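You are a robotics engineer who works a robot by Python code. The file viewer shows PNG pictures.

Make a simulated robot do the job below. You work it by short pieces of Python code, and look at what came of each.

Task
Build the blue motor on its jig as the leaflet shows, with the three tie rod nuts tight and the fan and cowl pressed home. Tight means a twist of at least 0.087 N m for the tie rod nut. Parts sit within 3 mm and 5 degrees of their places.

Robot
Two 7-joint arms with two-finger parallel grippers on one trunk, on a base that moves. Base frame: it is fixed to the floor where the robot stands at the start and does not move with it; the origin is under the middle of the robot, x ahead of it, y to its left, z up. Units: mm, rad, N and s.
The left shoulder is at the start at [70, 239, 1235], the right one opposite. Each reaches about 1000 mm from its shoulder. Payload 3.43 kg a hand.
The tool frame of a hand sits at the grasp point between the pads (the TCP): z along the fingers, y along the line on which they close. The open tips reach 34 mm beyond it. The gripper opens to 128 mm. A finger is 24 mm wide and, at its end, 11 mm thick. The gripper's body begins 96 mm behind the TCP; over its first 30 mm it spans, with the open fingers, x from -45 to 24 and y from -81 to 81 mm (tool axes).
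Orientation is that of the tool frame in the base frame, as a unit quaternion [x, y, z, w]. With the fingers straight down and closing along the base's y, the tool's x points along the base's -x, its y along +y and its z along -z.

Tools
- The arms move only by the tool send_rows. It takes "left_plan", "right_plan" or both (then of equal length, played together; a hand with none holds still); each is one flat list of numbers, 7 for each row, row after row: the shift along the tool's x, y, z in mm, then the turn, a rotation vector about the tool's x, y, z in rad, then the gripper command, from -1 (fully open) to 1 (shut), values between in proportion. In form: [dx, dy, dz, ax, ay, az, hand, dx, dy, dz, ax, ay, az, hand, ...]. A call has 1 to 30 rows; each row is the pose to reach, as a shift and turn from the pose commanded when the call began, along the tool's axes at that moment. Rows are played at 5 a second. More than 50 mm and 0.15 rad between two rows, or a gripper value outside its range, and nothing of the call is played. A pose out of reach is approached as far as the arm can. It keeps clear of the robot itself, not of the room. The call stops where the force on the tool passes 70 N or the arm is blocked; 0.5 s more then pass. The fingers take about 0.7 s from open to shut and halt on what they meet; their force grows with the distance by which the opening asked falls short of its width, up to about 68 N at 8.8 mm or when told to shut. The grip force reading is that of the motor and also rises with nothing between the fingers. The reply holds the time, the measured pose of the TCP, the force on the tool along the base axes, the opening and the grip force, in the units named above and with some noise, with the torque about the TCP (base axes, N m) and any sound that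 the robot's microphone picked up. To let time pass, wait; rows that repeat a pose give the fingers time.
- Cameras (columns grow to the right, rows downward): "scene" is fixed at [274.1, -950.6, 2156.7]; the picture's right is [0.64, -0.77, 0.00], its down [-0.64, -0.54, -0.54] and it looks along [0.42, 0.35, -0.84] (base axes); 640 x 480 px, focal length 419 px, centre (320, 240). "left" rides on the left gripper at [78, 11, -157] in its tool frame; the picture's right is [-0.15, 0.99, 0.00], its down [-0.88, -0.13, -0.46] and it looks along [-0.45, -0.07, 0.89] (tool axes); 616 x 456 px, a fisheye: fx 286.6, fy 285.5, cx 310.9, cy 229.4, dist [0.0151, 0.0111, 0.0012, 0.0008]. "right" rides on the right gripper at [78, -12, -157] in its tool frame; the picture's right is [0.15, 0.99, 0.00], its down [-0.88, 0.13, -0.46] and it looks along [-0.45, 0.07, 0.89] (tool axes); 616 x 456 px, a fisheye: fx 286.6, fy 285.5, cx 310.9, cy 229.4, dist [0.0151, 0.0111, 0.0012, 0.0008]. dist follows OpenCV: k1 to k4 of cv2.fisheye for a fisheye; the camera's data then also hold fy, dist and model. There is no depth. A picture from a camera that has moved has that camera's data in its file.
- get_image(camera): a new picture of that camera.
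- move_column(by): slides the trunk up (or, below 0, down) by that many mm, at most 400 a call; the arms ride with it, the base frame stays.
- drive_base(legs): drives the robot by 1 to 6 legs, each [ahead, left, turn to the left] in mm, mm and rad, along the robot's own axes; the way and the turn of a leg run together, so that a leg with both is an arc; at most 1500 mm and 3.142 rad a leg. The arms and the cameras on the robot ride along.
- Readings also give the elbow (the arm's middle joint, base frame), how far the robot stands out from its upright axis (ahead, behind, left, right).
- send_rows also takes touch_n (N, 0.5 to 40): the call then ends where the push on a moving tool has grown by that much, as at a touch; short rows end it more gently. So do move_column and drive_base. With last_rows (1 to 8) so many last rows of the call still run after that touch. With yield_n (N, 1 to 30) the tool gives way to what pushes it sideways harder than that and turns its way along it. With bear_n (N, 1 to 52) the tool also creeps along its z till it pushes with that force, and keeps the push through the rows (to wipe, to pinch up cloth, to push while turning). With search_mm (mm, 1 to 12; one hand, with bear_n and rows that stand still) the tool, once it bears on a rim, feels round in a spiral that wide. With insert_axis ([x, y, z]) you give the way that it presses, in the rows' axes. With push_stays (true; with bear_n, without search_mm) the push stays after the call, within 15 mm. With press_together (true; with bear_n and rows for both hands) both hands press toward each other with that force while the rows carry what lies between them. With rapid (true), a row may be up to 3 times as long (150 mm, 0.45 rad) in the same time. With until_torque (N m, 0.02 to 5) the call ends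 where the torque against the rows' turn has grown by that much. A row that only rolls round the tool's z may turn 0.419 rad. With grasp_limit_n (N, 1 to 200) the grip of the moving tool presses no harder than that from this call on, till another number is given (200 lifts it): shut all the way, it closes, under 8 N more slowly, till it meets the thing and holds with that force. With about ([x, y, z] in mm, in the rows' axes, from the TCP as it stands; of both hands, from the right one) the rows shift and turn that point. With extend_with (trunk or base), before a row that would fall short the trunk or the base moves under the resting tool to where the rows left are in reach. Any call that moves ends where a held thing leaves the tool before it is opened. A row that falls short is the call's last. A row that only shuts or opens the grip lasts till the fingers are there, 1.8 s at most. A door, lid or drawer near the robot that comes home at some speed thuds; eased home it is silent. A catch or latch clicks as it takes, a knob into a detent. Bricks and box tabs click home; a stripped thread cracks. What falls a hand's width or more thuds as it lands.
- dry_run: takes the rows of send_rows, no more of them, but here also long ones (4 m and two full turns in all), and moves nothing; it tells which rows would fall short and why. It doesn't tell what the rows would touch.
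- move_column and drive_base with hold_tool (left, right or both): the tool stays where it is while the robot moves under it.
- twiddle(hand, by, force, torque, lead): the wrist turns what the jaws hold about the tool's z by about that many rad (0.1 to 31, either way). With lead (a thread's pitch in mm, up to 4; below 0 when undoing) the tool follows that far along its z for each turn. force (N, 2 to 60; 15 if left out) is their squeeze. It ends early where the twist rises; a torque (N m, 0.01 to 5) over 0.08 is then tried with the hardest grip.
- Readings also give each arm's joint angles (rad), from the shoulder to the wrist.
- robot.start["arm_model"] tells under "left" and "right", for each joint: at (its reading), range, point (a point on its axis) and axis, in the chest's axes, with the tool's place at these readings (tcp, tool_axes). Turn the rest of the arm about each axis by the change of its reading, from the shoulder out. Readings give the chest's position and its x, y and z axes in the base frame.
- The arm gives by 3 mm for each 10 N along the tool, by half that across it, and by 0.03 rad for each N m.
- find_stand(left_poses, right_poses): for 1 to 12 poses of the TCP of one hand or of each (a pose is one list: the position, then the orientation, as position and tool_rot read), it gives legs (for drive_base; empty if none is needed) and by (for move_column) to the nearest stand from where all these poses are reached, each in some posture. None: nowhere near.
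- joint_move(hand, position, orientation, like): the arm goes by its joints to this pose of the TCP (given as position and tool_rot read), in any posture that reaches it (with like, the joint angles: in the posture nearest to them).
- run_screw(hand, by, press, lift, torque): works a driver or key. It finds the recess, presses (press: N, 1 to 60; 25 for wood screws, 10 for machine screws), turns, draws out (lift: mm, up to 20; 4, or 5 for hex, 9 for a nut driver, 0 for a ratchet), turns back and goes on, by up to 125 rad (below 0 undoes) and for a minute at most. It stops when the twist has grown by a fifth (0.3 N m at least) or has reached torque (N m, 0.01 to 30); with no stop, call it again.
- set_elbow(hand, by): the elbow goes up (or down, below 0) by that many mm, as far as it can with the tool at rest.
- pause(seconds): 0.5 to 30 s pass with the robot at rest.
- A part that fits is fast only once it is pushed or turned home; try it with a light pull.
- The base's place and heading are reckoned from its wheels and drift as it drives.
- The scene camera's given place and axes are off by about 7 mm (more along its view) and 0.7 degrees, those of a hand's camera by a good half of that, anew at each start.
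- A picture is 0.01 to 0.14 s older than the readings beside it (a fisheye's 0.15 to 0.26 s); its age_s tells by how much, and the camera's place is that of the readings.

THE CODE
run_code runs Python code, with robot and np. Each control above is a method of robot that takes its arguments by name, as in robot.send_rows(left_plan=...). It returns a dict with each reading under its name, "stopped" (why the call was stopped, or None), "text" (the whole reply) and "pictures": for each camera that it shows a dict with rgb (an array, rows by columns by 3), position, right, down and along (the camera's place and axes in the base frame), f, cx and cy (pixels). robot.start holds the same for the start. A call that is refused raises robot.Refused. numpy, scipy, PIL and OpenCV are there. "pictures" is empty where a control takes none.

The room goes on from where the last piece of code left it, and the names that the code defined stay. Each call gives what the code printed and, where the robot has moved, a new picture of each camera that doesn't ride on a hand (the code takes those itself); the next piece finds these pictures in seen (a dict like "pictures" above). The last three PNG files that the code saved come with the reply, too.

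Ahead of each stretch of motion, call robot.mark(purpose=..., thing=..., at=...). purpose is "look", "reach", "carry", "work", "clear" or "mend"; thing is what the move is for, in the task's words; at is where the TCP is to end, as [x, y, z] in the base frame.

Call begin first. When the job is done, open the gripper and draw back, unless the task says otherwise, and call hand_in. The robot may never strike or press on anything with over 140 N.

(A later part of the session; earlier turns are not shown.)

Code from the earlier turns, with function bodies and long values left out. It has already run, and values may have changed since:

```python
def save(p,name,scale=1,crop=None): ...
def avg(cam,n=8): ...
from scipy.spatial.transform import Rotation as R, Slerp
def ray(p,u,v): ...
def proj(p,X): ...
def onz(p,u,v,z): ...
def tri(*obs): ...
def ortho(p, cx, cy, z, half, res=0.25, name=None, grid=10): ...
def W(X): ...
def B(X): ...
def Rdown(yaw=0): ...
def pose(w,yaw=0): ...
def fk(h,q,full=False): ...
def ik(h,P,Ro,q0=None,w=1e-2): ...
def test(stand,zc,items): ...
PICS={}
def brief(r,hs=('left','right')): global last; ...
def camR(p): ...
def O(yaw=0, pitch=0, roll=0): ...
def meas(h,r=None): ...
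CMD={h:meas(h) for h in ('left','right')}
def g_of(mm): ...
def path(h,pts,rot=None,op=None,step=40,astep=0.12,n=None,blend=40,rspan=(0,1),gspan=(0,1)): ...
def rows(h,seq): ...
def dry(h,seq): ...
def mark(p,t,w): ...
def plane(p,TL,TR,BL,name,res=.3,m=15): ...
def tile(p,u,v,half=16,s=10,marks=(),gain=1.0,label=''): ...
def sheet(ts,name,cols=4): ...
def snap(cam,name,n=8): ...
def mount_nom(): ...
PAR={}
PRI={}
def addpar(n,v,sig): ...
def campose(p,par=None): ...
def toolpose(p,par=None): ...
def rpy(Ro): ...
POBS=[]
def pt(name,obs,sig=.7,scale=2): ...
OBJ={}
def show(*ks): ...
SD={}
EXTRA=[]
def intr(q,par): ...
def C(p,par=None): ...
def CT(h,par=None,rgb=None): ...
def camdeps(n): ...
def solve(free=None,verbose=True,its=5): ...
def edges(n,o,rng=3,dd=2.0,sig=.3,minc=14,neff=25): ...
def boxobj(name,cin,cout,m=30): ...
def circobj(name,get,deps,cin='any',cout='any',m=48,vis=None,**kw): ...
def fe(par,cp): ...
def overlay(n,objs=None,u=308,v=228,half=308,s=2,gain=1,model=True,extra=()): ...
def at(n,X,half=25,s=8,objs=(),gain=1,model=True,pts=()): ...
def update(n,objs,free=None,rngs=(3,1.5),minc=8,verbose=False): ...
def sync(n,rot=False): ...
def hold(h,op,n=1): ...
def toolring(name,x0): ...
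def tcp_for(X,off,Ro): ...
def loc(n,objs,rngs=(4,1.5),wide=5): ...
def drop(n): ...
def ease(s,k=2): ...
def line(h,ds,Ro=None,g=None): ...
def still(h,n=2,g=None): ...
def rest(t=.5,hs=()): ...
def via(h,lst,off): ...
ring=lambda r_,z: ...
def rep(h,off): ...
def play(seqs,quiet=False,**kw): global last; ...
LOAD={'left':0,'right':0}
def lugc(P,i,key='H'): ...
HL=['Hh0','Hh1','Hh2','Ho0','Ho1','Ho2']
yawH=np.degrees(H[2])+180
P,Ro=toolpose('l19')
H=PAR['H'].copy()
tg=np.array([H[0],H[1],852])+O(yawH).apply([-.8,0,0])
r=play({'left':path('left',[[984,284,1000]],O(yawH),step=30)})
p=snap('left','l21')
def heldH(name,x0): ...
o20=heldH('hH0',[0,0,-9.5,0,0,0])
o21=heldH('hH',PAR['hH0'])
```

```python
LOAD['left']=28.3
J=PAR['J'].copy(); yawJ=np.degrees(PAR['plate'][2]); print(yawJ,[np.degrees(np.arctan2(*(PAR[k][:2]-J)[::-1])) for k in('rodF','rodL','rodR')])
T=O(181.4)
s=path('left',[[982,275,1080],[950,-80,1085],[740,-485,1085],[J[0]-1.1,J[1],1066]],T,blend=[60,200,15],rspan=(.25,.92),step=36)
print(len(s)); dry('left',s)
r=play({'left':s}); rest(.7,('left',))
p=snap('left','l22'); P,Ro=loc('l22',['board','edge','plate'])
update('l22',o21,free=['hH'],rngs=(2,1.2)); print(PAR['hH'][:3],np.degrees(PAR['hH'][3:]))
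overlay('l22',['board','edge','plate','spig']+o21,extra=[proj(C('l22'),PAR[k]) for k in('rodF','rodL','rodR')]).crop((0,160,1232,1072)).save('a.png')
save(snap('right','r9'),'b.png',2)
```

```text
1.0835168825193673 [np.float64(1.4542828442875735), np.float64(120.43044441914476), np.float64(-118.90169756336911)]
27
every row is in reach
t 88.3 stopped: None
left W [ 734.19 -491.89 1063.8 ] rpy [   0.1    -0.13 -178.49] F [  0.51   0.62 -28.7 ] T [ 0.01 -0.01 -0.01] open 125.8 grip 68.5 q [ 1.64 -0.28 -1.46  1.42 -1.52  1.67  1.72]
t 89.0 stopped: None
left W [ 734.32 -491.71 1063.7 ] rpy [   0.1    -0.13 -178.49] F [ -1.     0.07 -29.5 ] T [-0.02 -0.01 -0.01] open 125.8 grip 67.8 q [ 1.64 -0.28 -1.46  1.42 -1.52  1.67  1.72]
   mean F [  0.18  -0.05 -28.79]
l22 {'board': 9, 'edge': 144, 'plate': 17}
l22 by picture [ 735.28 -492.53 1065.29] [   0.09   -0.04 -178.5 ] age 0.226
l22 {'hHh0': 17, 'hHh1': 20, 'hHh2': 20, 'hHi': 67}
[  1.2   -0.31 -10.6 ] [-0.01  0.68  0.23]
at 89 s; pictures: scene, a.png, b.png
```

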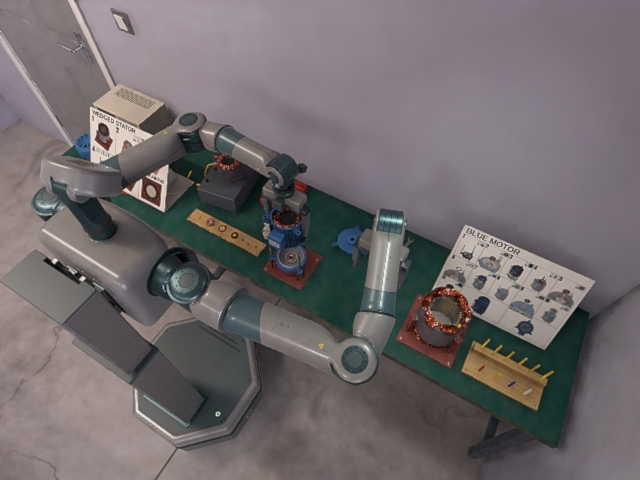

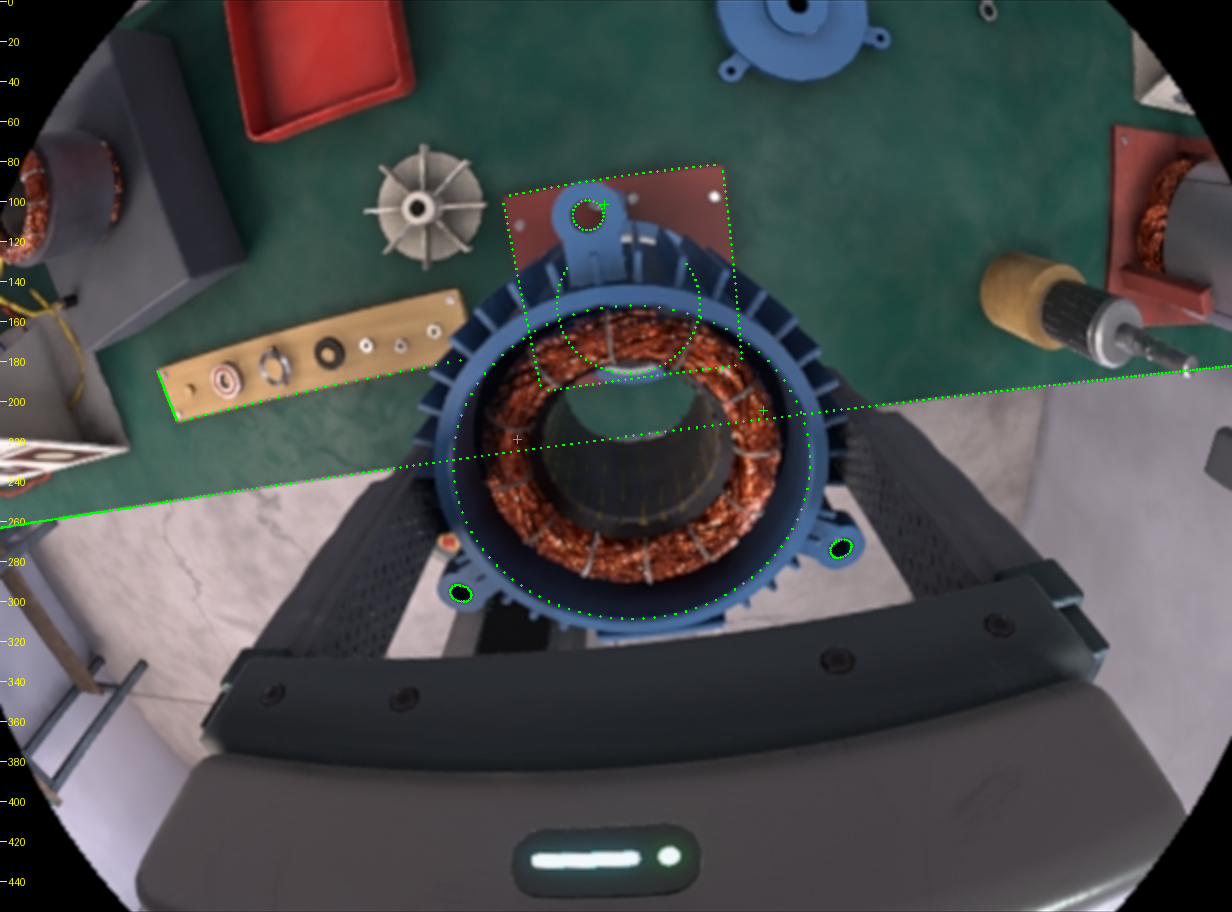

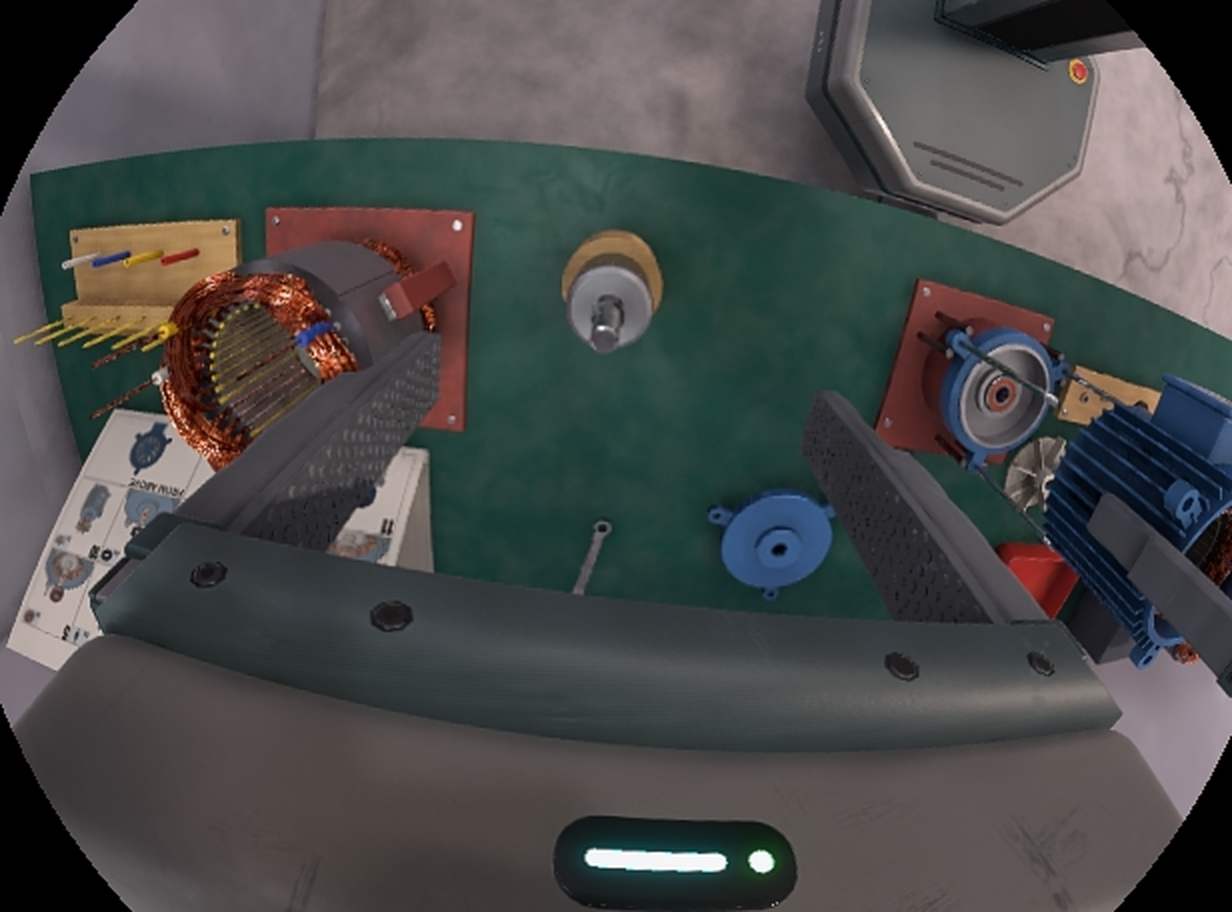

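```python
PRI['n_l22']=(np.zeros(6),np.array([.8,.8,.8,.0012,.0012,.0012]))
for n,name,u_,v_ in [('l22','j3',519,225),('l22','j4',714,196),('l22','s2',450,300),('l22','s4',166,374),('l22','spring',989,10)]: POBS.append((n,name,(u_+.5)/2-.5,(v_+.5)/2-.5,.7))
solve(verbose=False,its=3); show('m_left','k_left','fing','zt','J','spig','n_l22')
J=PAR['J'].copy()
def rod(i,z,phi=1.1): a=np.radians(phi+120*i); return np.array([J[0]+72*np.cos(a),J[1]+72*np.sin(a),z])
a=np.linspace(0,2*np.pi,24); circ=lambda c,r_:np.array(c)+np.stack([r_*np.cos(a),r_*np.sin(a),0*a],1)
sheet([at(n,rod(i,950),20,10,pts=[circ(rod(i,956),2.),circ(rod(i,954),3.),circ(rod(i,940),3.)],gain=1.2) for n,i in [('l5',1),('l5',2),('l17',1),('l17',2),('l17',0),('l7',1),('l7',2),('r1',0),('r3',0),('r3',1),('r3',2),('r1',2)]],'a.png')
```

```text
m_left [ -1.25  -2.08   4.58   2.29 -17.14   2.19] +- [0.24 0.41 0.66 1.34 1.88 0.89]
k_left [-0.   -1.79  0.64  0.  ] +- [0.   0.64 0.25 0.  ]
fing [11.62 32.87  0.22] +- [0.1  0.76 0.19]
zt [757.13] +- [0.89]
J [ 735.5  -491.99] +- [0.35 0.29]
spig [831.87  48.77] +- [0.47 0.08]
n_l22 [ 0.11 -0.92 -0.87  0.4  -2.01  0.83] +- [0.5  0.6  0.57 1.06 0.89 0.57]
at 89 s; pictures: a.png
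```

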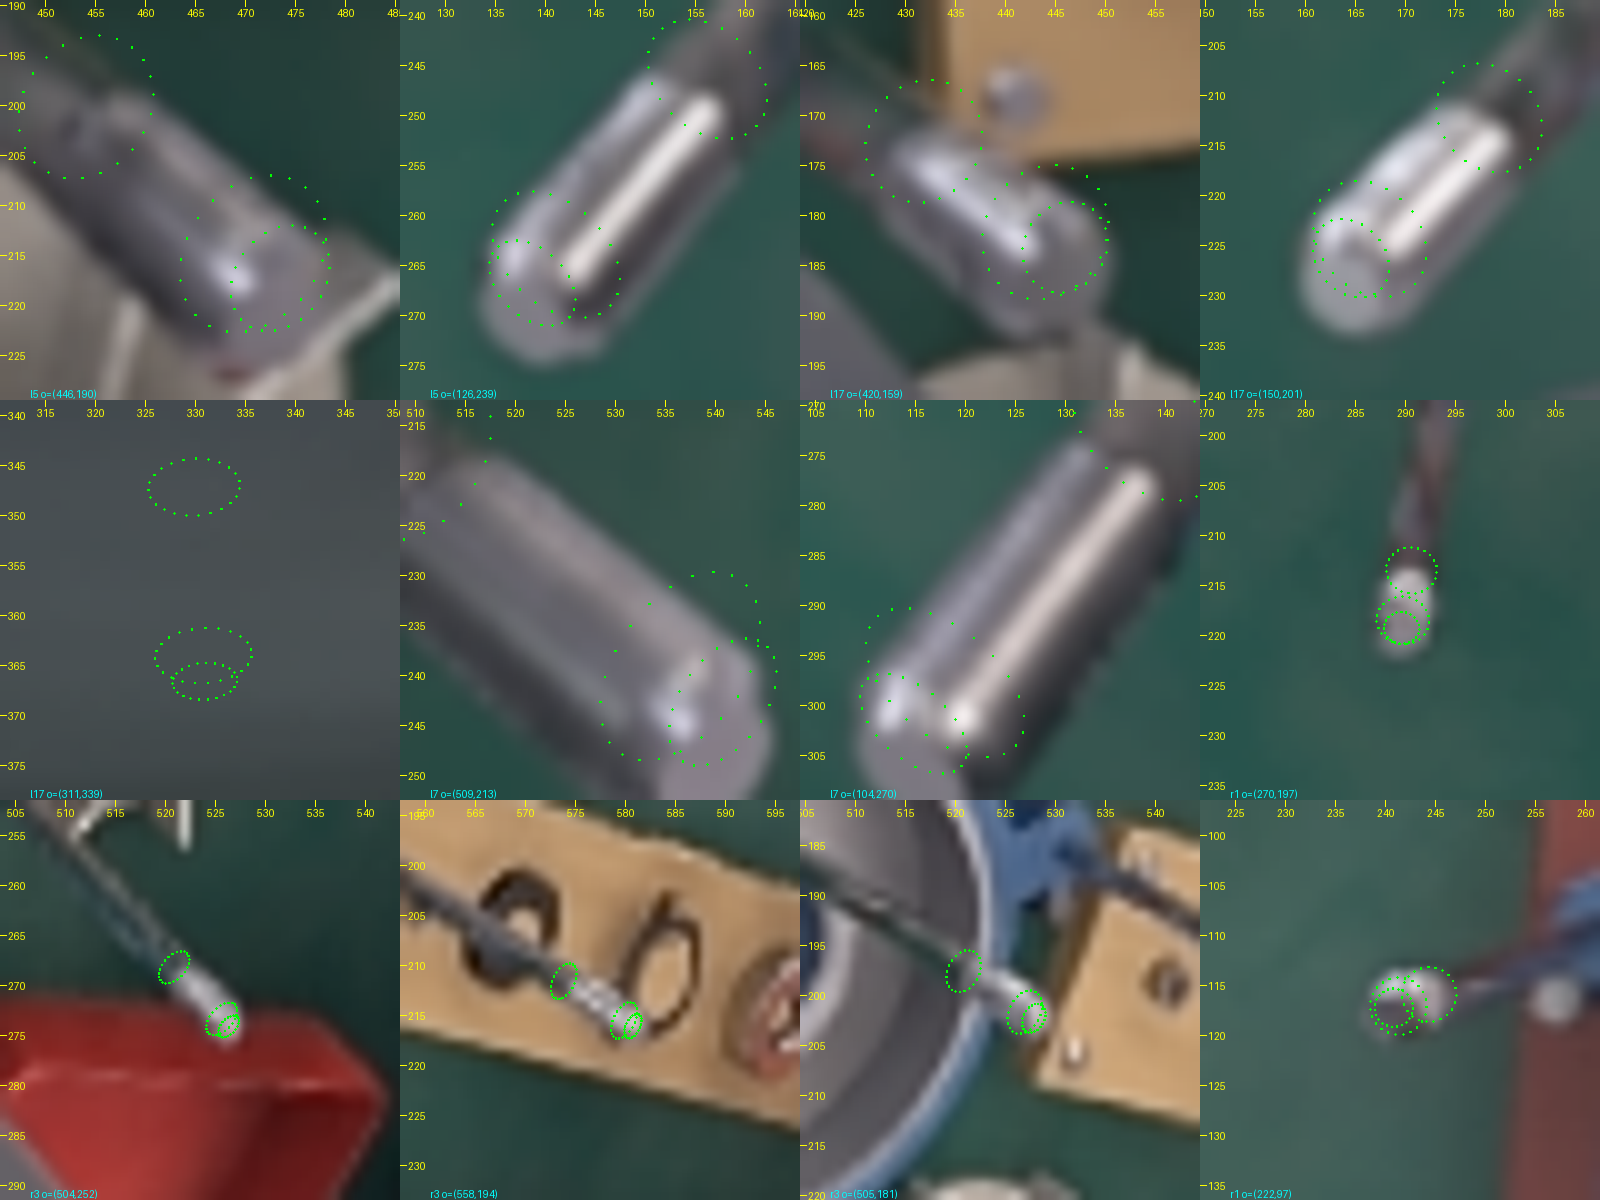

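```python
addpar('rods',[72,np.radians(1.1),957,3.0],[1,.03,4,.3])
def rodc(P,i,z=None):
    q=P['rods']; a=q[1]+i*2*np.pi/3; return np.array([P['J'][0]+q[0]*np.cos(a),P['J'][1]+q[0]*np.sin(a),q[2] if z is None else z])
def cylobj(name,get,deps,cin='any',cout='any',m=10,**kw):
    def f(par,cp):
        A,Bq,r_=get(par); A=np.array(A,float); Bq=np.array(Bq,float); t=(Bq-A)/np.linalg.norm(Bq-A); d=(cp-A)-((cp-A)@t)*t; D=np.linalg.norm(d); d/=D; e=np.cross(t,d)
        s=np.linspace(0,1,m)[:,None]; c_=r_/D; s_=np.sqrt(max(1-c_*c_,0)); n1=c_*d+s_*e; n2=c_*d-s_*e
        return np.vstack([A+s*(Bq-A)+r_*n1,A+s*(Bq-A)+r_*n2]),np.tile(t,(2*m,1)),np.vstack([np.tile(n1,(m,1)),np.tile(n2,(m,1))]),np.ones(2*m,bool)
    OBJ[name]=dict(f=f,deps=deps,cin=cin,cout=cout,**kw)
for i in range(3): cylobj('rt%d'%i,lambda P,i=i:(rodc(P,i,945),rodc(P,i,953),P['rods'][3]),['J','rods'],'any','green',w=[-1,.3,-.5])
for n,i in [('l5',1),('l5',2),('l17',1),('l17',2),('l7',1),('l7',2),('l13',1),('l13',2),('l15',1),('l15',2),('r1',0),('r3',0)]: print(edges(n,'rt%d'%i,4.5 if n[0]=='l' else 1.5,minc=8,sig=.4,neff=6),end=' ')
POBS[:]=[o for o in POBS if o[1] not in('rodF','rodL','rodR')]
for n,i,u_,v_,sg in [('l5',1,474,221,1.5),('l5',2,137.5,270.7,1),('l17',1,447.3,186.5,1),('l17',2,164,229.8,1),('l7',1,540.3,248.5,1.5),('l7',2,115,308,1.5),('r1',0,289.8,219.5,.6)]:
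    EXTRA.append(('x_%s%d'%(n,i),lambda P,n=n,i=i,u_=u_,v_=v_,sg=sg:(proj(C(n,P),rodc(P,i))-[u_,v_])/sg,camdeps(n)+['J','rods']))
EXTRA.append(('x_RL',lambda P:np.array([(P['RL'][0]-P['rods'][0])/.05]),['RL','rods']))
solve(verbose=True,its=4); show('m_left','k_left','m_right','k_right','fing','zt','J','spig','rods','RL','n_l22','H','Hd'); print(np.degrees(PAR['rods'][1]),PAR['k_left'][[0,3]]*1e3)
for k in('hH0','hH'): print(PAR[k][:3],np.degrees(PAR[k][3:]))
```

```text
10 20 10 20 1 15 1 10 0 19 20 10 rms {'fing': (0.6, 24), 'l0/board': (0.1, 48), 'l0/spig': (0.3, 18), 'r0/board': (0.14, 58), 'r0/plate': (0.08, 11), 'l1/board': (0.05, 56), 'l1/plate': (0.18, 23), 'l1/edge': (0.08, 67), 'l1/spig': (0.09, 34), 'r1/board': (0.14, 55), 'r1/plate': (0.12, 81), 'r1/edge': (0.1, 173), 'r1/spig': (0.16, 54), 'l2/board': (0.09, 83), 'l2/edge': (0.07, 113), 'r3/board': (0.11, 42), 'r3/edge': (0.1, 172), 'r3/spig': (0.11, 37), 'l0/b1': (0.28, 48), 'l0/b2': (0.26, 48), 'l0/b1i': (0.45, 32), 'l0/b2i': (0.51, 32), 'l1/b1': (0.12, 48), 'l1/b2': (0.11, 48), 'l1/b1i': (0.07, 32), 'l1/b2i': (0.14, 32), 'l2/b1': (0.09, 48), 'l2/b2': (0.09, 48), 'l2/b1i': (0.08, 32), 'l2/b2i': (0.07, 32), 'r1/b1': (0.17, 48), 'r1/b2': (0.12, 48), 'r1/b1i': (0.17, 32), 'r1/b2i': (0.13, 32), 'l0/plate': (0.26, 14), 'r3/plate': (0.11, 13), 'l3/board': (0.07, 64), 'l3/edge': (0.07, 83), 'l3/b1': (0.11, 48), 'l3/b2': (0.15, 48), 'l3/b1i': (0.16, 32), 'l3/b2i': (0.2, 32), 'l3/plate': (0.04, 19), 'l4/board': (0.11, 68), 'l4/edge': (0.07, 71), 'l4/b2': (0.14, 41), 'l4/b2i': (0.24, 32), 'l4/plate': (0.05, 19), 'l4/hb1': (0.23, 48), 'l4/hb1i': (0.52, 32), 'l5/board': (0.04, 24), 'l5/edge': (0.05, 108), 'l5/plate': (0.12, 44), 'l5/spig': (0.19, 34), 'l5/hb1': (0.18, 48), 'l5/hb1i': (0.56, 32), 'l7/board': (0.05, 20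), 'l7/edge': (0.06, 99), 'l7/plate': (0.06, 42), 'l7/spig': (0.18, 33), 'r4/board': (0.1, 37), 'r4/edge': (0.1, 186), 'r4/plate': (0.16, 17), 'r4/spig': (0.14, 28), 'l7/hb1': (0.19, 48), 'l7/hb1i': (0.56, 32), 'l11/board': (0.06, 18), 'l11/edge': (0.06, 100), 'l11/plate': (0.08, 59), 'l11/spig': (0.31, 34), 'l12/board': (0.03, 17), 'l12/edge': (0.05, 96), 'l12/plate': (0.09, 58), 'l12/spig': (0.22, 33), 'l13/board': (0.04, 20), 'l13/edge': (0.06, 96), 'l13/plate': (0.19, 43), 'l13/spig': (0.2, 34), 'l14/board': (0.06, 20), 'l14/edge': (0.06, 99), 'l14/plate': (0.12, 43), 'l14/spig': (0.19, 33), 'l15/board': (0.05, 20), 'l15/edge': (0.07, 99), 'l15/plate': (0.14, 56), 'l15/spig': (0.25, 37), 'l17/board': (0.07, 26), 'l17/edge': (0.06, 120), 'l17/plate': (0.1, 66), 'l17/spig': (0.17, 52), 'r8/board': (0.08, 38), 'r8/edge': (0.1, 184), 'r8/plate': (0.11, 15), 'r8/spig': (0.19, 27), 'l17/bs': (0.08, 48), 'l17/bsi': (0.09, 32), 'r8/bs': (0.19, 38), 'r8/bsi': (0.15, 26), 'l18/Hh0': (0.08, 24), 'l18/Hh1': (0.21, 16), 'l18/Hh2': (0.22, 24), 'l18/Ho1': (0.07, 20), 'l18/Hi': (0.26, 71), 'l19/Hh0': (0.1, 24), 'l19/Hh1': (0.14, 24), 'l19/Hh2': (0.14, 24), 'l19/Ho1': (0.03, 11), 'l19/Hi': (0.19, 68), 'l20/hH0h0': (0.42, 24), 'l20/hH0h1': (0.05, 18), 'l20/hH0h2': (0.07, 24), 'l20/hH0i': (0.17, 66), 'l21/hHh0': (0.25, 17), 'l21/hHh1': (0.06, 21), 'l21/hHh2': (0.06, 24), 'l21/hHi': (0.14, 65), 'l22/board': (0.1, 9), 'l22/edge': (0.08, 144), 'l22/plate': (0.15, 17), 'l22/hHh0': (0.4, 17), 'l22/hHh1': (0.15, 20), 'l22/hHh2': (0.13, 20), 'l22/hHi': (0.11, 67), 'l5/rt1': (0.05, 10), 'l5/rt2': (0.13, 20), 'l17/rt1': (0.2, 10), 'l17/rt2': (0.18, 20), 'l7/rt2': (0.28, 15), 'l13/rt2': (0.39, 10), 'l15/rt2': (0.09, 19), 'r1/rt0': (0.24, 20), 'r3/rt0': (0.11, 10), 'x_bs': (0.07, 1), 'x_l51': (0.44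, 2), 'x_l52': (0.48, 2), 'x_l171': (1.09, 2), 'x_l172': (0.29, 2), 'x_l71': (0.85, 2), 'x_l72': (0.12, 2), 'x_r10': (0.27, 2), 'x_RL': (0.35, 1)}
m_left [ -1.13  -2.66   3.77   0.19 -16.05   1.95] +- [0.21 0.39 0.63 1.2  1.85 0.88]
k_left [-0.   -1.36  0.54  0.  ] +- [0.   0.6  0.25 0.  ]
m_right [-0.12  5.24 12.88 -6.06 -8.41 -5.59] +- [0.33 0.46 0.95 2.4  3.21 1.08]
k_right [ 0.   -0.7  -0.17 -0.  ] +- [0.   0.95 0.58 0.  ]
fing [11.66 33.1   0.34] +- [0.1  0.76 0.19]
zt [757.31] +- [0.87]
J [ 735.53 -491.94] +- [0.35 0.29]
spig [831.78  48.85] +- [0.47 0.07]
rods [ 71.29   0.02 958.05   3.04] +- [0.17 0.   0.56 0.03]
RL [71.31  3.71  8.7 ] +- [0.17 0.02 0.06]
n_l22 [ 0.26 -1.3  -1.3   0.99 -2.11  0.85] +- [0.49 0.59 0.55 1.05 0.88 0.56]
H [983.82 283.28  -1.46 864.6 ] +- [0.47 0.57 0.   0.85]
Hd [ 4.9  49.25] +- [0.09 0.12]
1.0712516882152694 [-0.69  0.24]
[  2.83  -0.08 -12.54] [0.03 0.32 0.18]
[  2.87  -0.03 -12.67] [0.06 0.56 0.22]
at 89 s; pictures: none, as the robot has not moved
```

```python
sync('l22'); J=PAR['J'].copy(); T=O(181.2)
tg=tcp_for([*J,0],[2.5,0,0],T); tg[2]=962
r=play({'left':path('left',[tg],T,step=22)}); rest(.6,('left',))
p=snap('left','l23'); P,Ro=loc('l23',['board','edge','plate']); snap('right','r10',12); update('r10',['edge','plate'],free=[],rngs=(2,1.5))
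hH=PAR['hH']; print('centre',P+Ro.apply(hH[:3]),J)
ex=[proj(C('l23'),circ(rodc(PAR,0,956),3))]
sheet([overlay('l23',o21,294,107,25,16,gain=1.3,extra=ex),at('r10',rodc(PAR,2),25,16,gain=1.3,pts=[circ(rodc(PAR,2,956),3)])],'a.png',2)
save(p,'b.png',2)
```

```text
sync l22 [ 734.37 -492.77 1064.01] [   0.03    0.04 -178.54] shift [-0.55 -0.66 -1.99] vs read [ 0.05 -1.06  0.31]
t 91.3 stopped: None
left W [ 733.09 -491.2   962.1 ] rpy [   0.1    -0.13 -178.49] F [  1.12   0.01 -28.5 ] T [-0.03 -0.01  0.  ] open 125.8 grip 68.3 q [ 1.5  -0.27 -1.59  1.44 -1.64  1.56  1.72]
t 92.0 stopped: None
left W [ 733.19 -491.21  962.1 ] rpy [   0.1    -0.13 -178.49] F [  1.07  -0.28 -27.9 ] T [-0.01  0.01 -0.02] open 125.8 grip 68.4 q [ 1.51 -0.27 -1.59  1.44 -1.64  1.55  1.73]
   mean F [ -0.21  -0.15 -28.98]
l23 {'board': 16, 'edge': 95, 'plate': 7}
l23 by picture [ 734.72 -491.73  964.06] [   0.06   -0.08 -178.52] age 0.253
r10 {'edge': 185, 'plate': 12}
centre [ 737.61 -491.62  976.72] [ 735.53 -491.94]
at 92 s; pictures: scene, a.png, b.png
```

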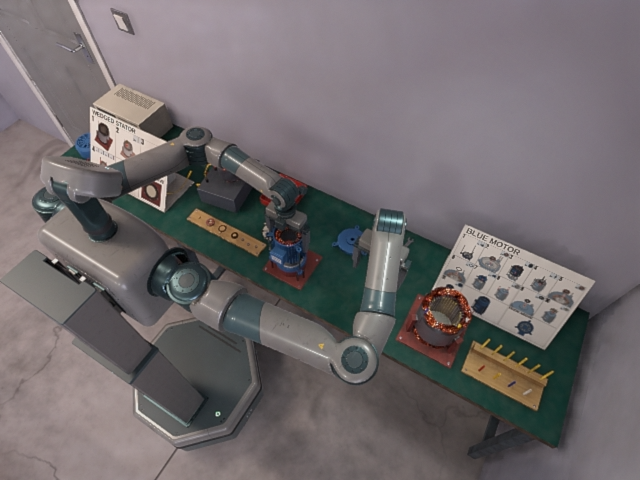

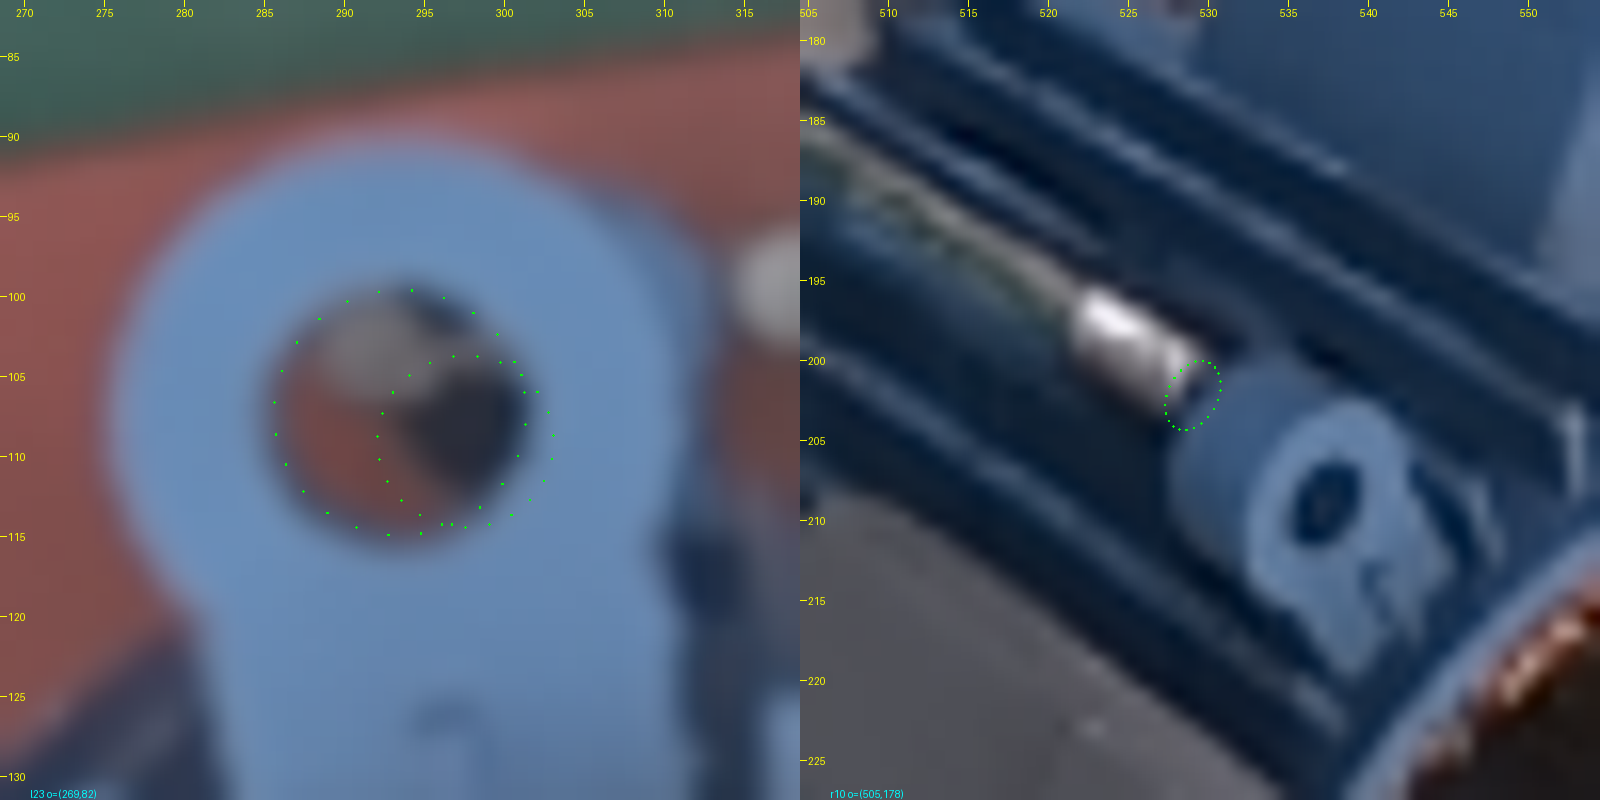

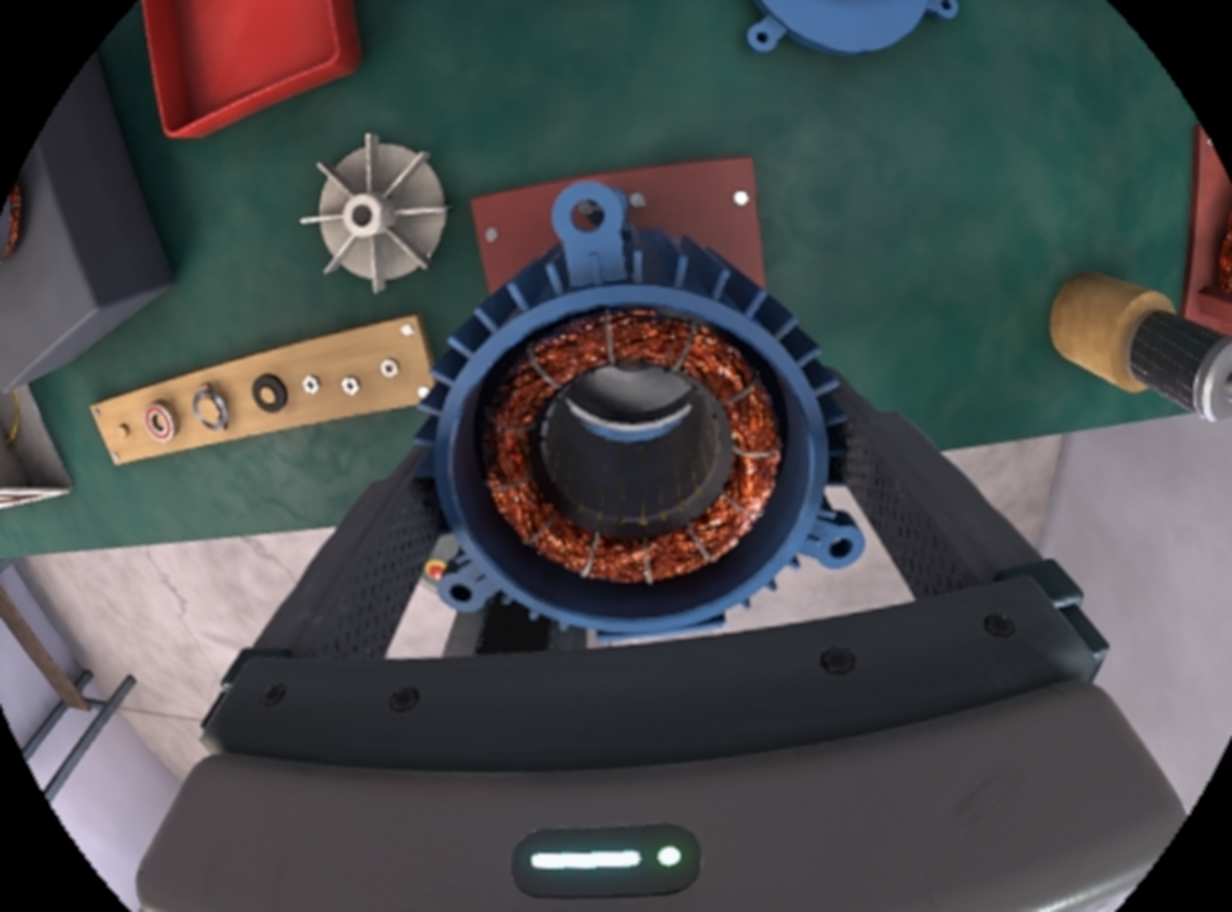

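```python
c=C('l23'); Pz=toolpose('l23')[0][2]
hole=onz(c,293.4,107.3,Pz+12.7); rd=onz(c,298.7,107.6,Pz-6); print('far hole - rod',hole-rd)
c=C('r10'); 
for zl in(973,975,977):
    h2=onz(c,537.4,208.9,zl); r2_=onz(c,524.7,199.4,948); print('right hole - rod',h2-r2_,h2,r2_)
print(rodc(PAR,2))
P,Ro=toolpose('l23')
for i in range(3): print(P+Ro.apply(OBJ['hHh%d'%i]['f'](PAR,np.zeros(3))[0].mean(0))-rodc(PAR,i))
sheet([at('r10',rodc(PAR,0),25,16,gain=1.3,pts=[circ(rodc(PAR,0,956),3)]),at('r10',[*J,850],50,8,['spig'],gain=1.3)],'a.png',2)
```

```text
far hole - rod [ 1.25  1.46 18.7 ]
right hole - rod [ 1.78  3.49 25.  ] [ 702.54 -552.58  973.  ] [ 700.76 -556.07  948.  ]
right hole - rod [ 1.29  1.3  27.  ] [ 702.05 -554.77  975.  ] [ 700.76 -556.07  948.  ]
right hole - rod [ 0.79 -0.89 29.  ] [ 701.55 -556.95  977.  ] [ 700.76 -556.07  948.  ]
[ 701.05 -554.34  958.05]
[ 2.08  0.56 19.28]
[ 1.87  0.21 18.37]
[ 2.27  0.19 18.37]
at 92 s; pictures: a.png
```

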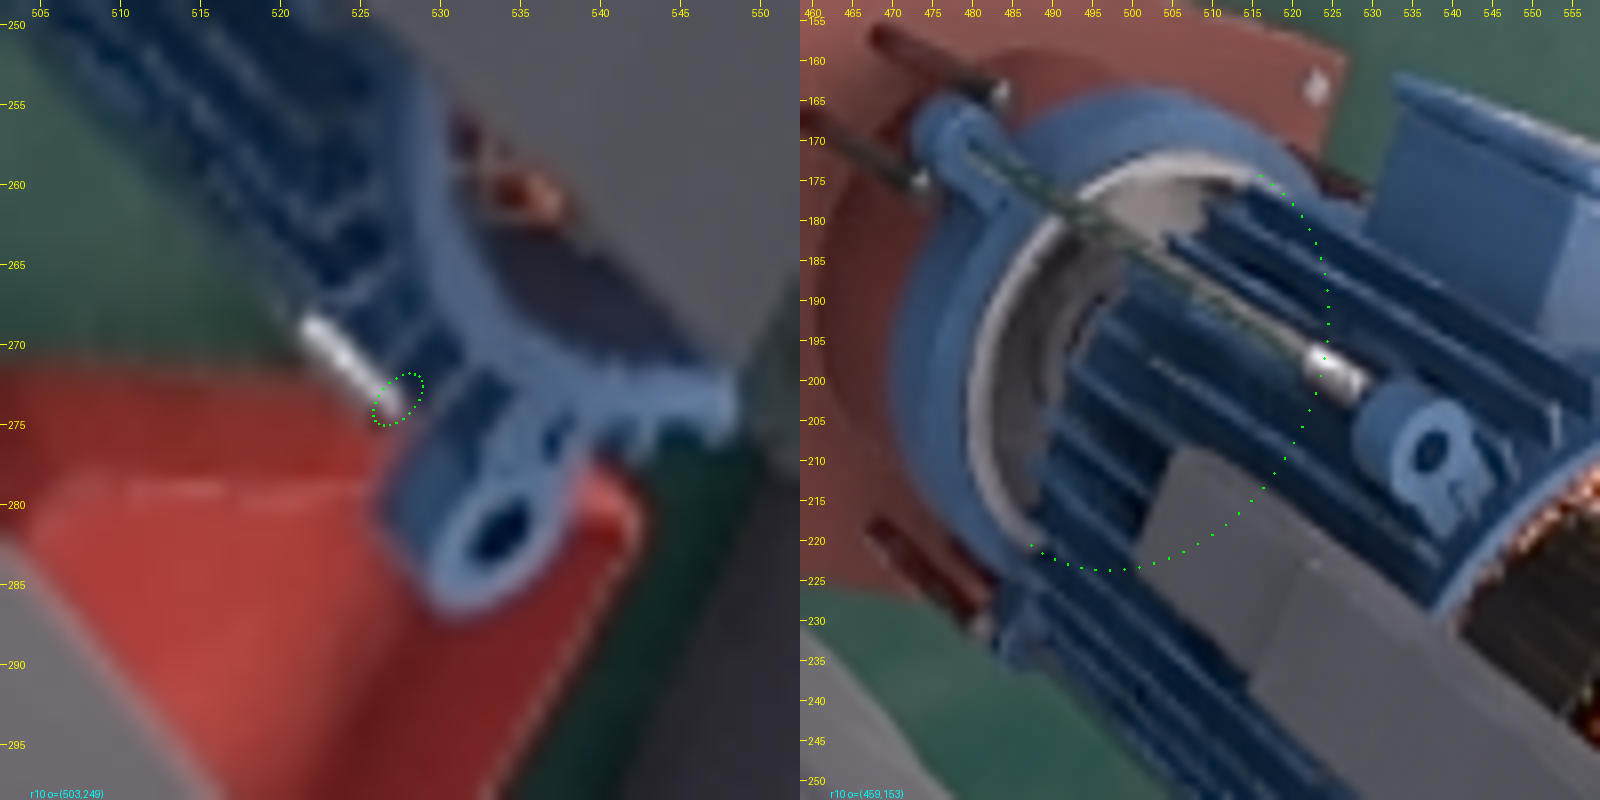

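```python
T=O(181.0)
mark('carry','the stator housing',[732,-492.4,921])
s=line('left',[[-1.25,-1.2,-z] for z in(1,2.5,4,6,8,10,12,15,19,23,27,31,34,36,38,40,42,44)],T)
r=play({'left':s},touch_n=10)
p=snap('left','l24'); snap('right','r11')
sheet([overlay('l24',o21,294,107,25,16,gain=1.3),at('r11',[*J,880],66,6,gain=1.3)],'a.png',2)
```

```text
t 96.2 stopped: None
left W [ 732.97 -492.49  919.3 ] rpy [   0.1    -0.12 -179.07] F [ -1.73  -0.01 -26.2 ] T [-0.05 -0.01 -0.03] open 125.8 grip 68.3 q [ 1.45 -0.28 -1.65  1.41 -1.68  1.5   1.71]
at 96 s; pictures: scene, a.png
```

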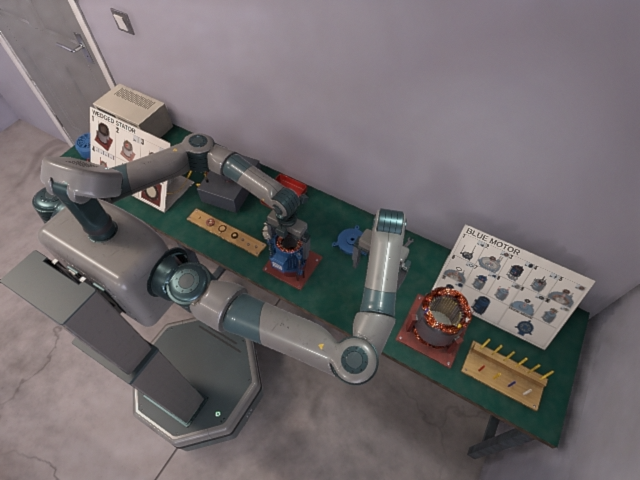

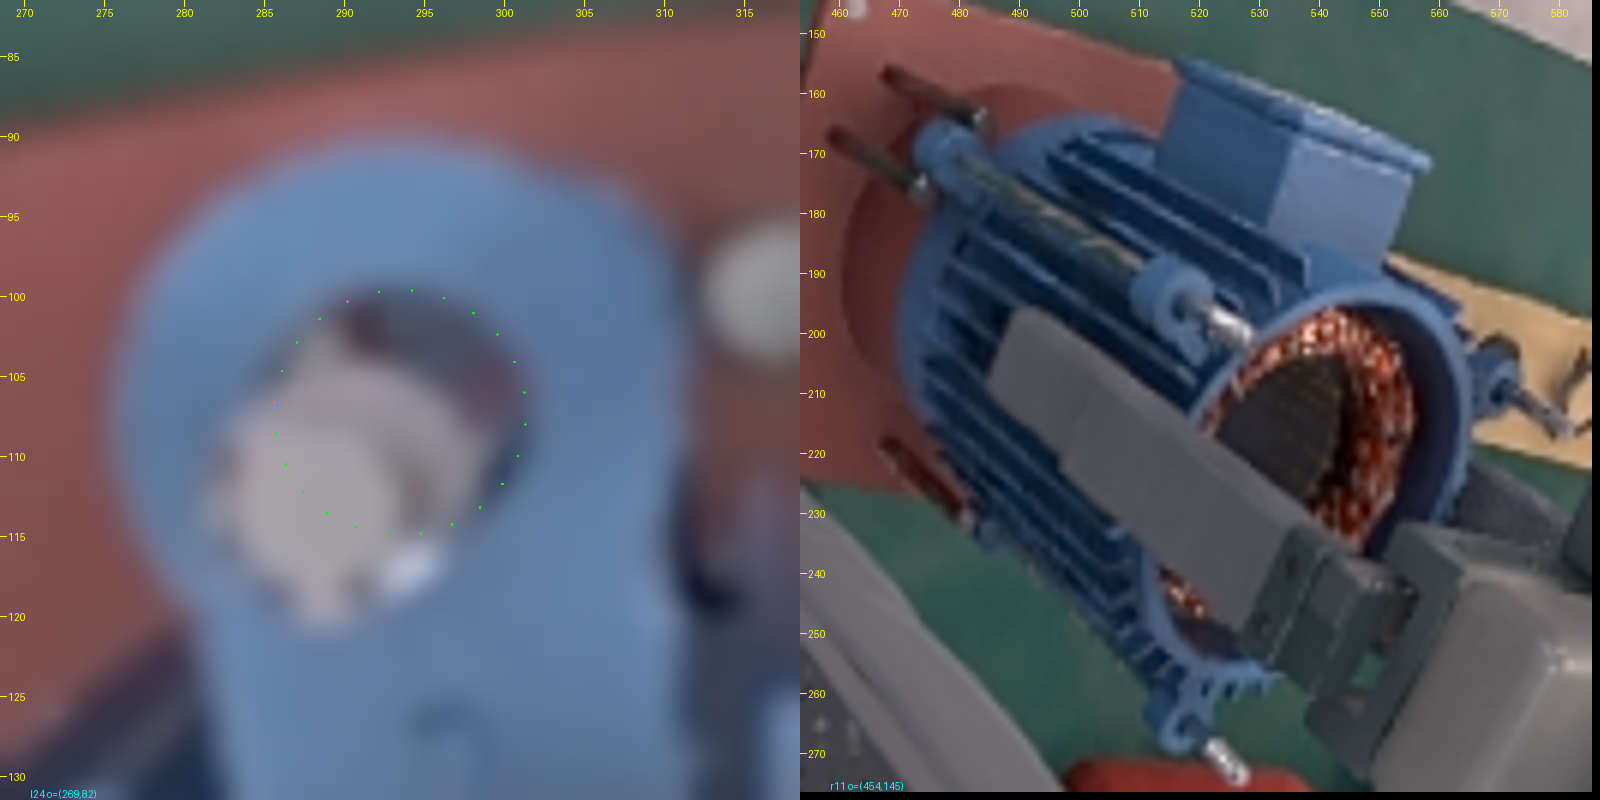

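```python
s=line('left',[[-.3,0,-z] for z in(2.5,5,7.5,10,11,11)])
r=play({'left':s}); 
print(W(r['left_mean force']))
```

```text
t 97.6 stopped: None
left W [ 733.26 -493.15  919.5 ] rpy [   0.     0.  -179.3] F [-2.  -2.2  4.4] T [ 0.13 -1.07 -0.14] open 125.8 grip 68.2 q [ 1.45 -0.28 -1.65  1.4  -1.68  1.5   1.7 ]
Traceback (most recent call last):
  File "code55", line 4, in <module>
    print(W(r['left_mean force']))
            ~^^^^^^^^^^^^^^^^^^^
KeyError: 'left_mean force'
at 98 s; pictures: scene
```

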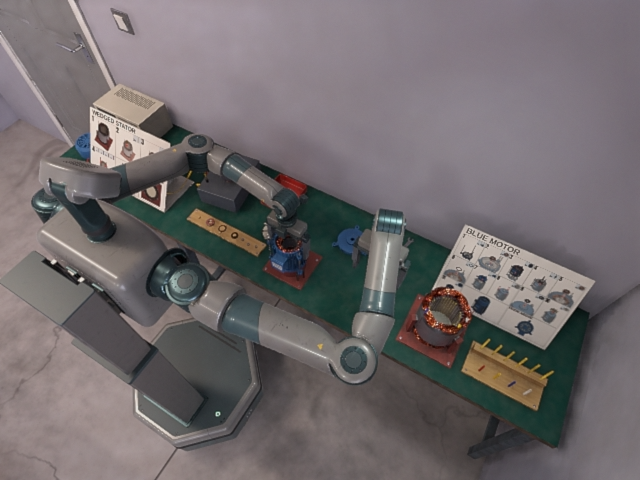

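```python
X=PAR['rotortop']; print(X)
def zs(c,zl,r_): return [circ([c[0],c[1],z],r_) for z in zl]
ax=lambda c:np.array([[c[0],c[1],z] for z in range(760,990,10)])
sheet([at('r1',[X[0],X[1],880],66,6,pts=[ax(X)],gain=1.3),at('l22',[X[0],X[1],880],66,6,pts=[ax(X)],gain=1.3)],'a.png',2)
at('r4',[X[0],X[1],900],40,12,pts=[ax(X)],gain=1.3).save('b.png')
```

```text
[ 711.41 -842.29  973.56]
at 98 s; pictures: a.png, b.png
```

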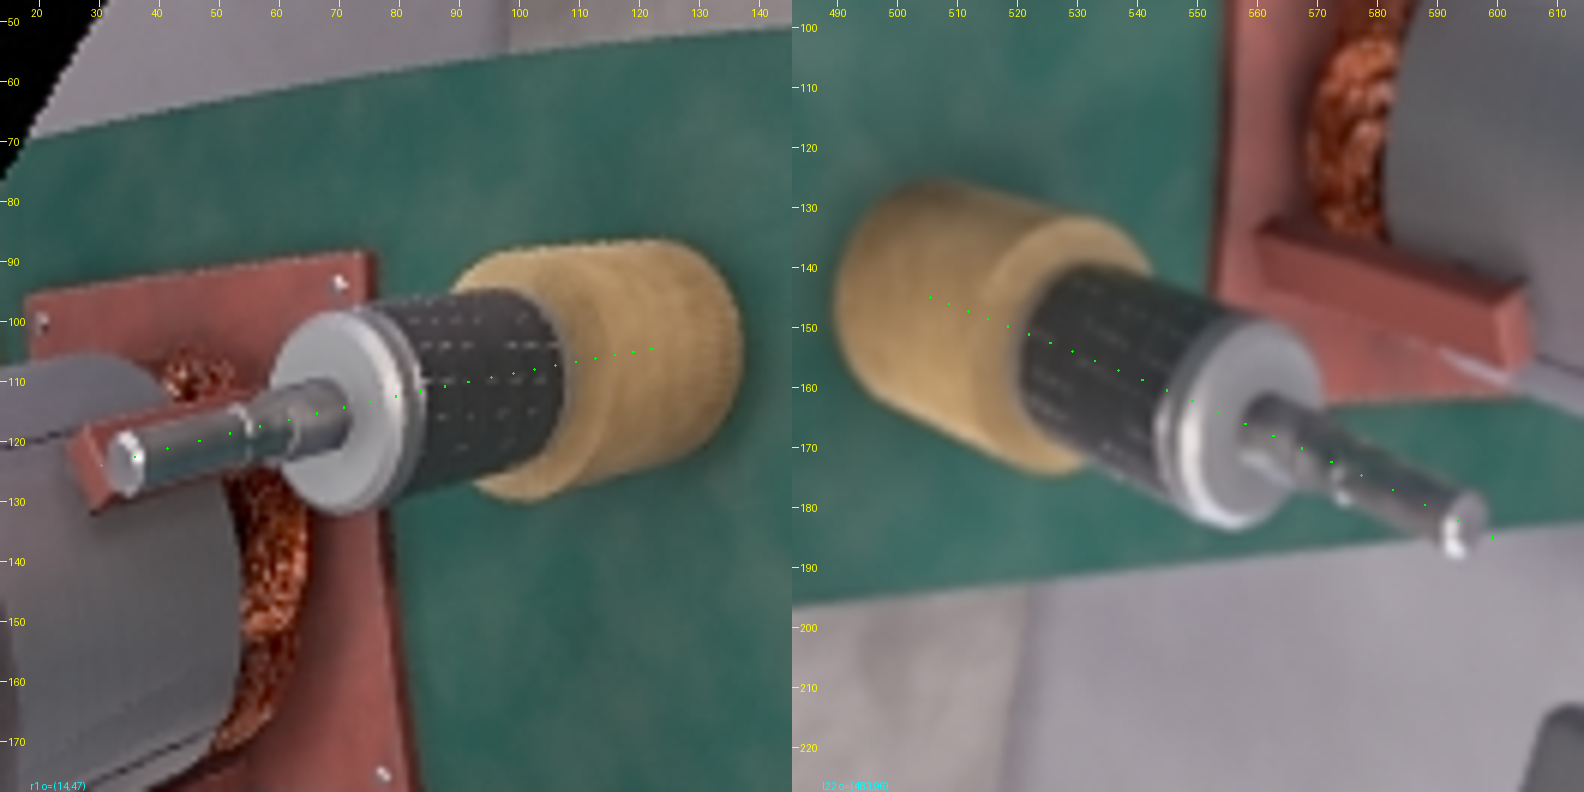

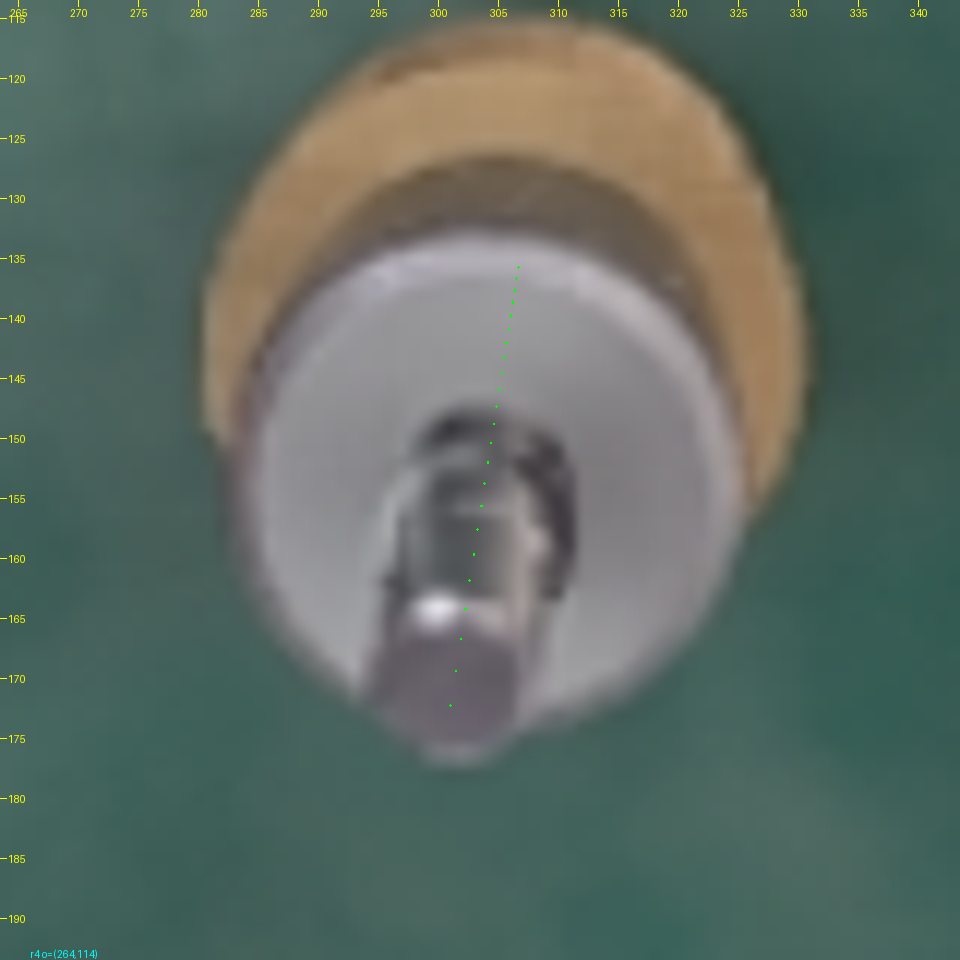

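```python
mark('clear','the stator housing',[733,-492,1010])
r=play({'left':still('left',1,-1.0)}); LOAD['left']=0
sync('r10',rot=True)
mark('reach','the rotor',[711.4,-842.3,1012])
sl=path('left',[CMD['left'][0]+[.8,0,105]],step=18)
sr=path('right',[[711.4,-842.3,1012]],O(0),op=34,n=len(sl))
r=play({'left':sl,'right':sr}); rest(.6,('left','right'))
p=snap('left','l25'); P,Ro=loc('l25',['board','edge','plate']); snap('right','r12')
PAR['H0']=PAR['H'].copy(); PRI['H0']=(PAR['H'].copy(),np.ones(4))
addpar('H2',[*J,.019,933],[10,10,.1,10])
for i in range(3): circobj('H2o%d'%i,lambda P,i=i:lugc(P,i,'H2')+[P['RL'][2]],['H2','RL'],'blue','notblue',dd=2,m=32,vis='far')
circobj('H2i',lambda P:[*P['H2'][:2],P['H2'][3]+P['Hd'][0],P['Hd'][1]],['H2','Hd'],'any','blue',w=[1,1,1],m=72)
update('l25',['H2i','H2o0','H2o1','H2o2'],free=['H2'],rngs=(3,1.5)); show('H2','J')
overlay('l25',['H2i','H2o0','H2o1','H2o2'],315,190,100,5).save('a.png'); save(PICS['r12'],'b.png',2)
```

```text
t 99.7 stopped: None
left W [ 732.84 -493.28  921.1 ] rpy [  -0.1     0.12 -179.3 ] F [-0.1   0.02 -0.3 ] T [-0.01 -0.01 -0.01] open 128.1 grip 0.0 q [ 1.45 -0.28 -1.65  1.4  -1.68  1.5   1.7 ]
sync r10 [ 704.56 -833.38 1091.14] [-0.14  0.09  0.06] shift [-0.44  2.62  1.14] vs read [-1.67 -1.38  0.84]
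t 102.4 stopped: None
left W [ 732.97 -492.49 1013.3 ] rpy [  -0.1     0.12 -179.3 ] F [0.21 0.07 0.7 ] T [-0.01  0.03  0.  ] open 128.1 grip 0.1 q [ 1.58 -0.28 -1.53  1.43 -1.57  1.6   1.71]
right W [ 711.71 -840.34 1012.5 ] rpy [0.01 0.11 0.13] F [-0.74 -0.18 -0.2 ] T [-0.02 -0.03 -0.03] open 33.8 grip 0.2 q [ 1.61  1.56 -1.55  1.87  1.58 -1.62  0.32]
t 103.0 stopped: None
left W [ 732.96 -494.32 1013.1 ] rpy [  -0.1     0.12 -179.3 ] F [ 0.97 -0.87 -0.3 ] T [-0.   -0.01  0.02] open 128.1 grip 0.1 q [ 1.58 -0.28 -1.54  1.42 -1.57  1.6   1.71]
right W [ 711.71 -840.34 1012.5 ] rpy [0.01 0.11 0.13] F [ 0.2  -0.03  0.9 ] T [ 0.01 -0.    0.  ] open 33.8 grip 0.1 q [ 1.61  1.56 -1.55  1.87  1.58 -1.62  0.32]
   mean F [ 0.12 -0.18  0.22]
   mean F [0.18 0.38 0.03]
l25 {'board': 13, 'edge': 124, 'plate': 13}
l25 by picture [ 733.52 -493.26 1013.83] [  -0.15    0.06 -179.23] age 0.238
l25 {'H2i': 72, 'H2o0': 16, 'H2o1': 14, 'H2o2': 13}
H2 [ 736.54 -492.82    0.01  933.31] +- [0.33 0.18 0.   0.48]
J [ 735.53 -491.94] +- [0.35 0.29]
at 103 s; pictures: scene, a.png, b.png
```

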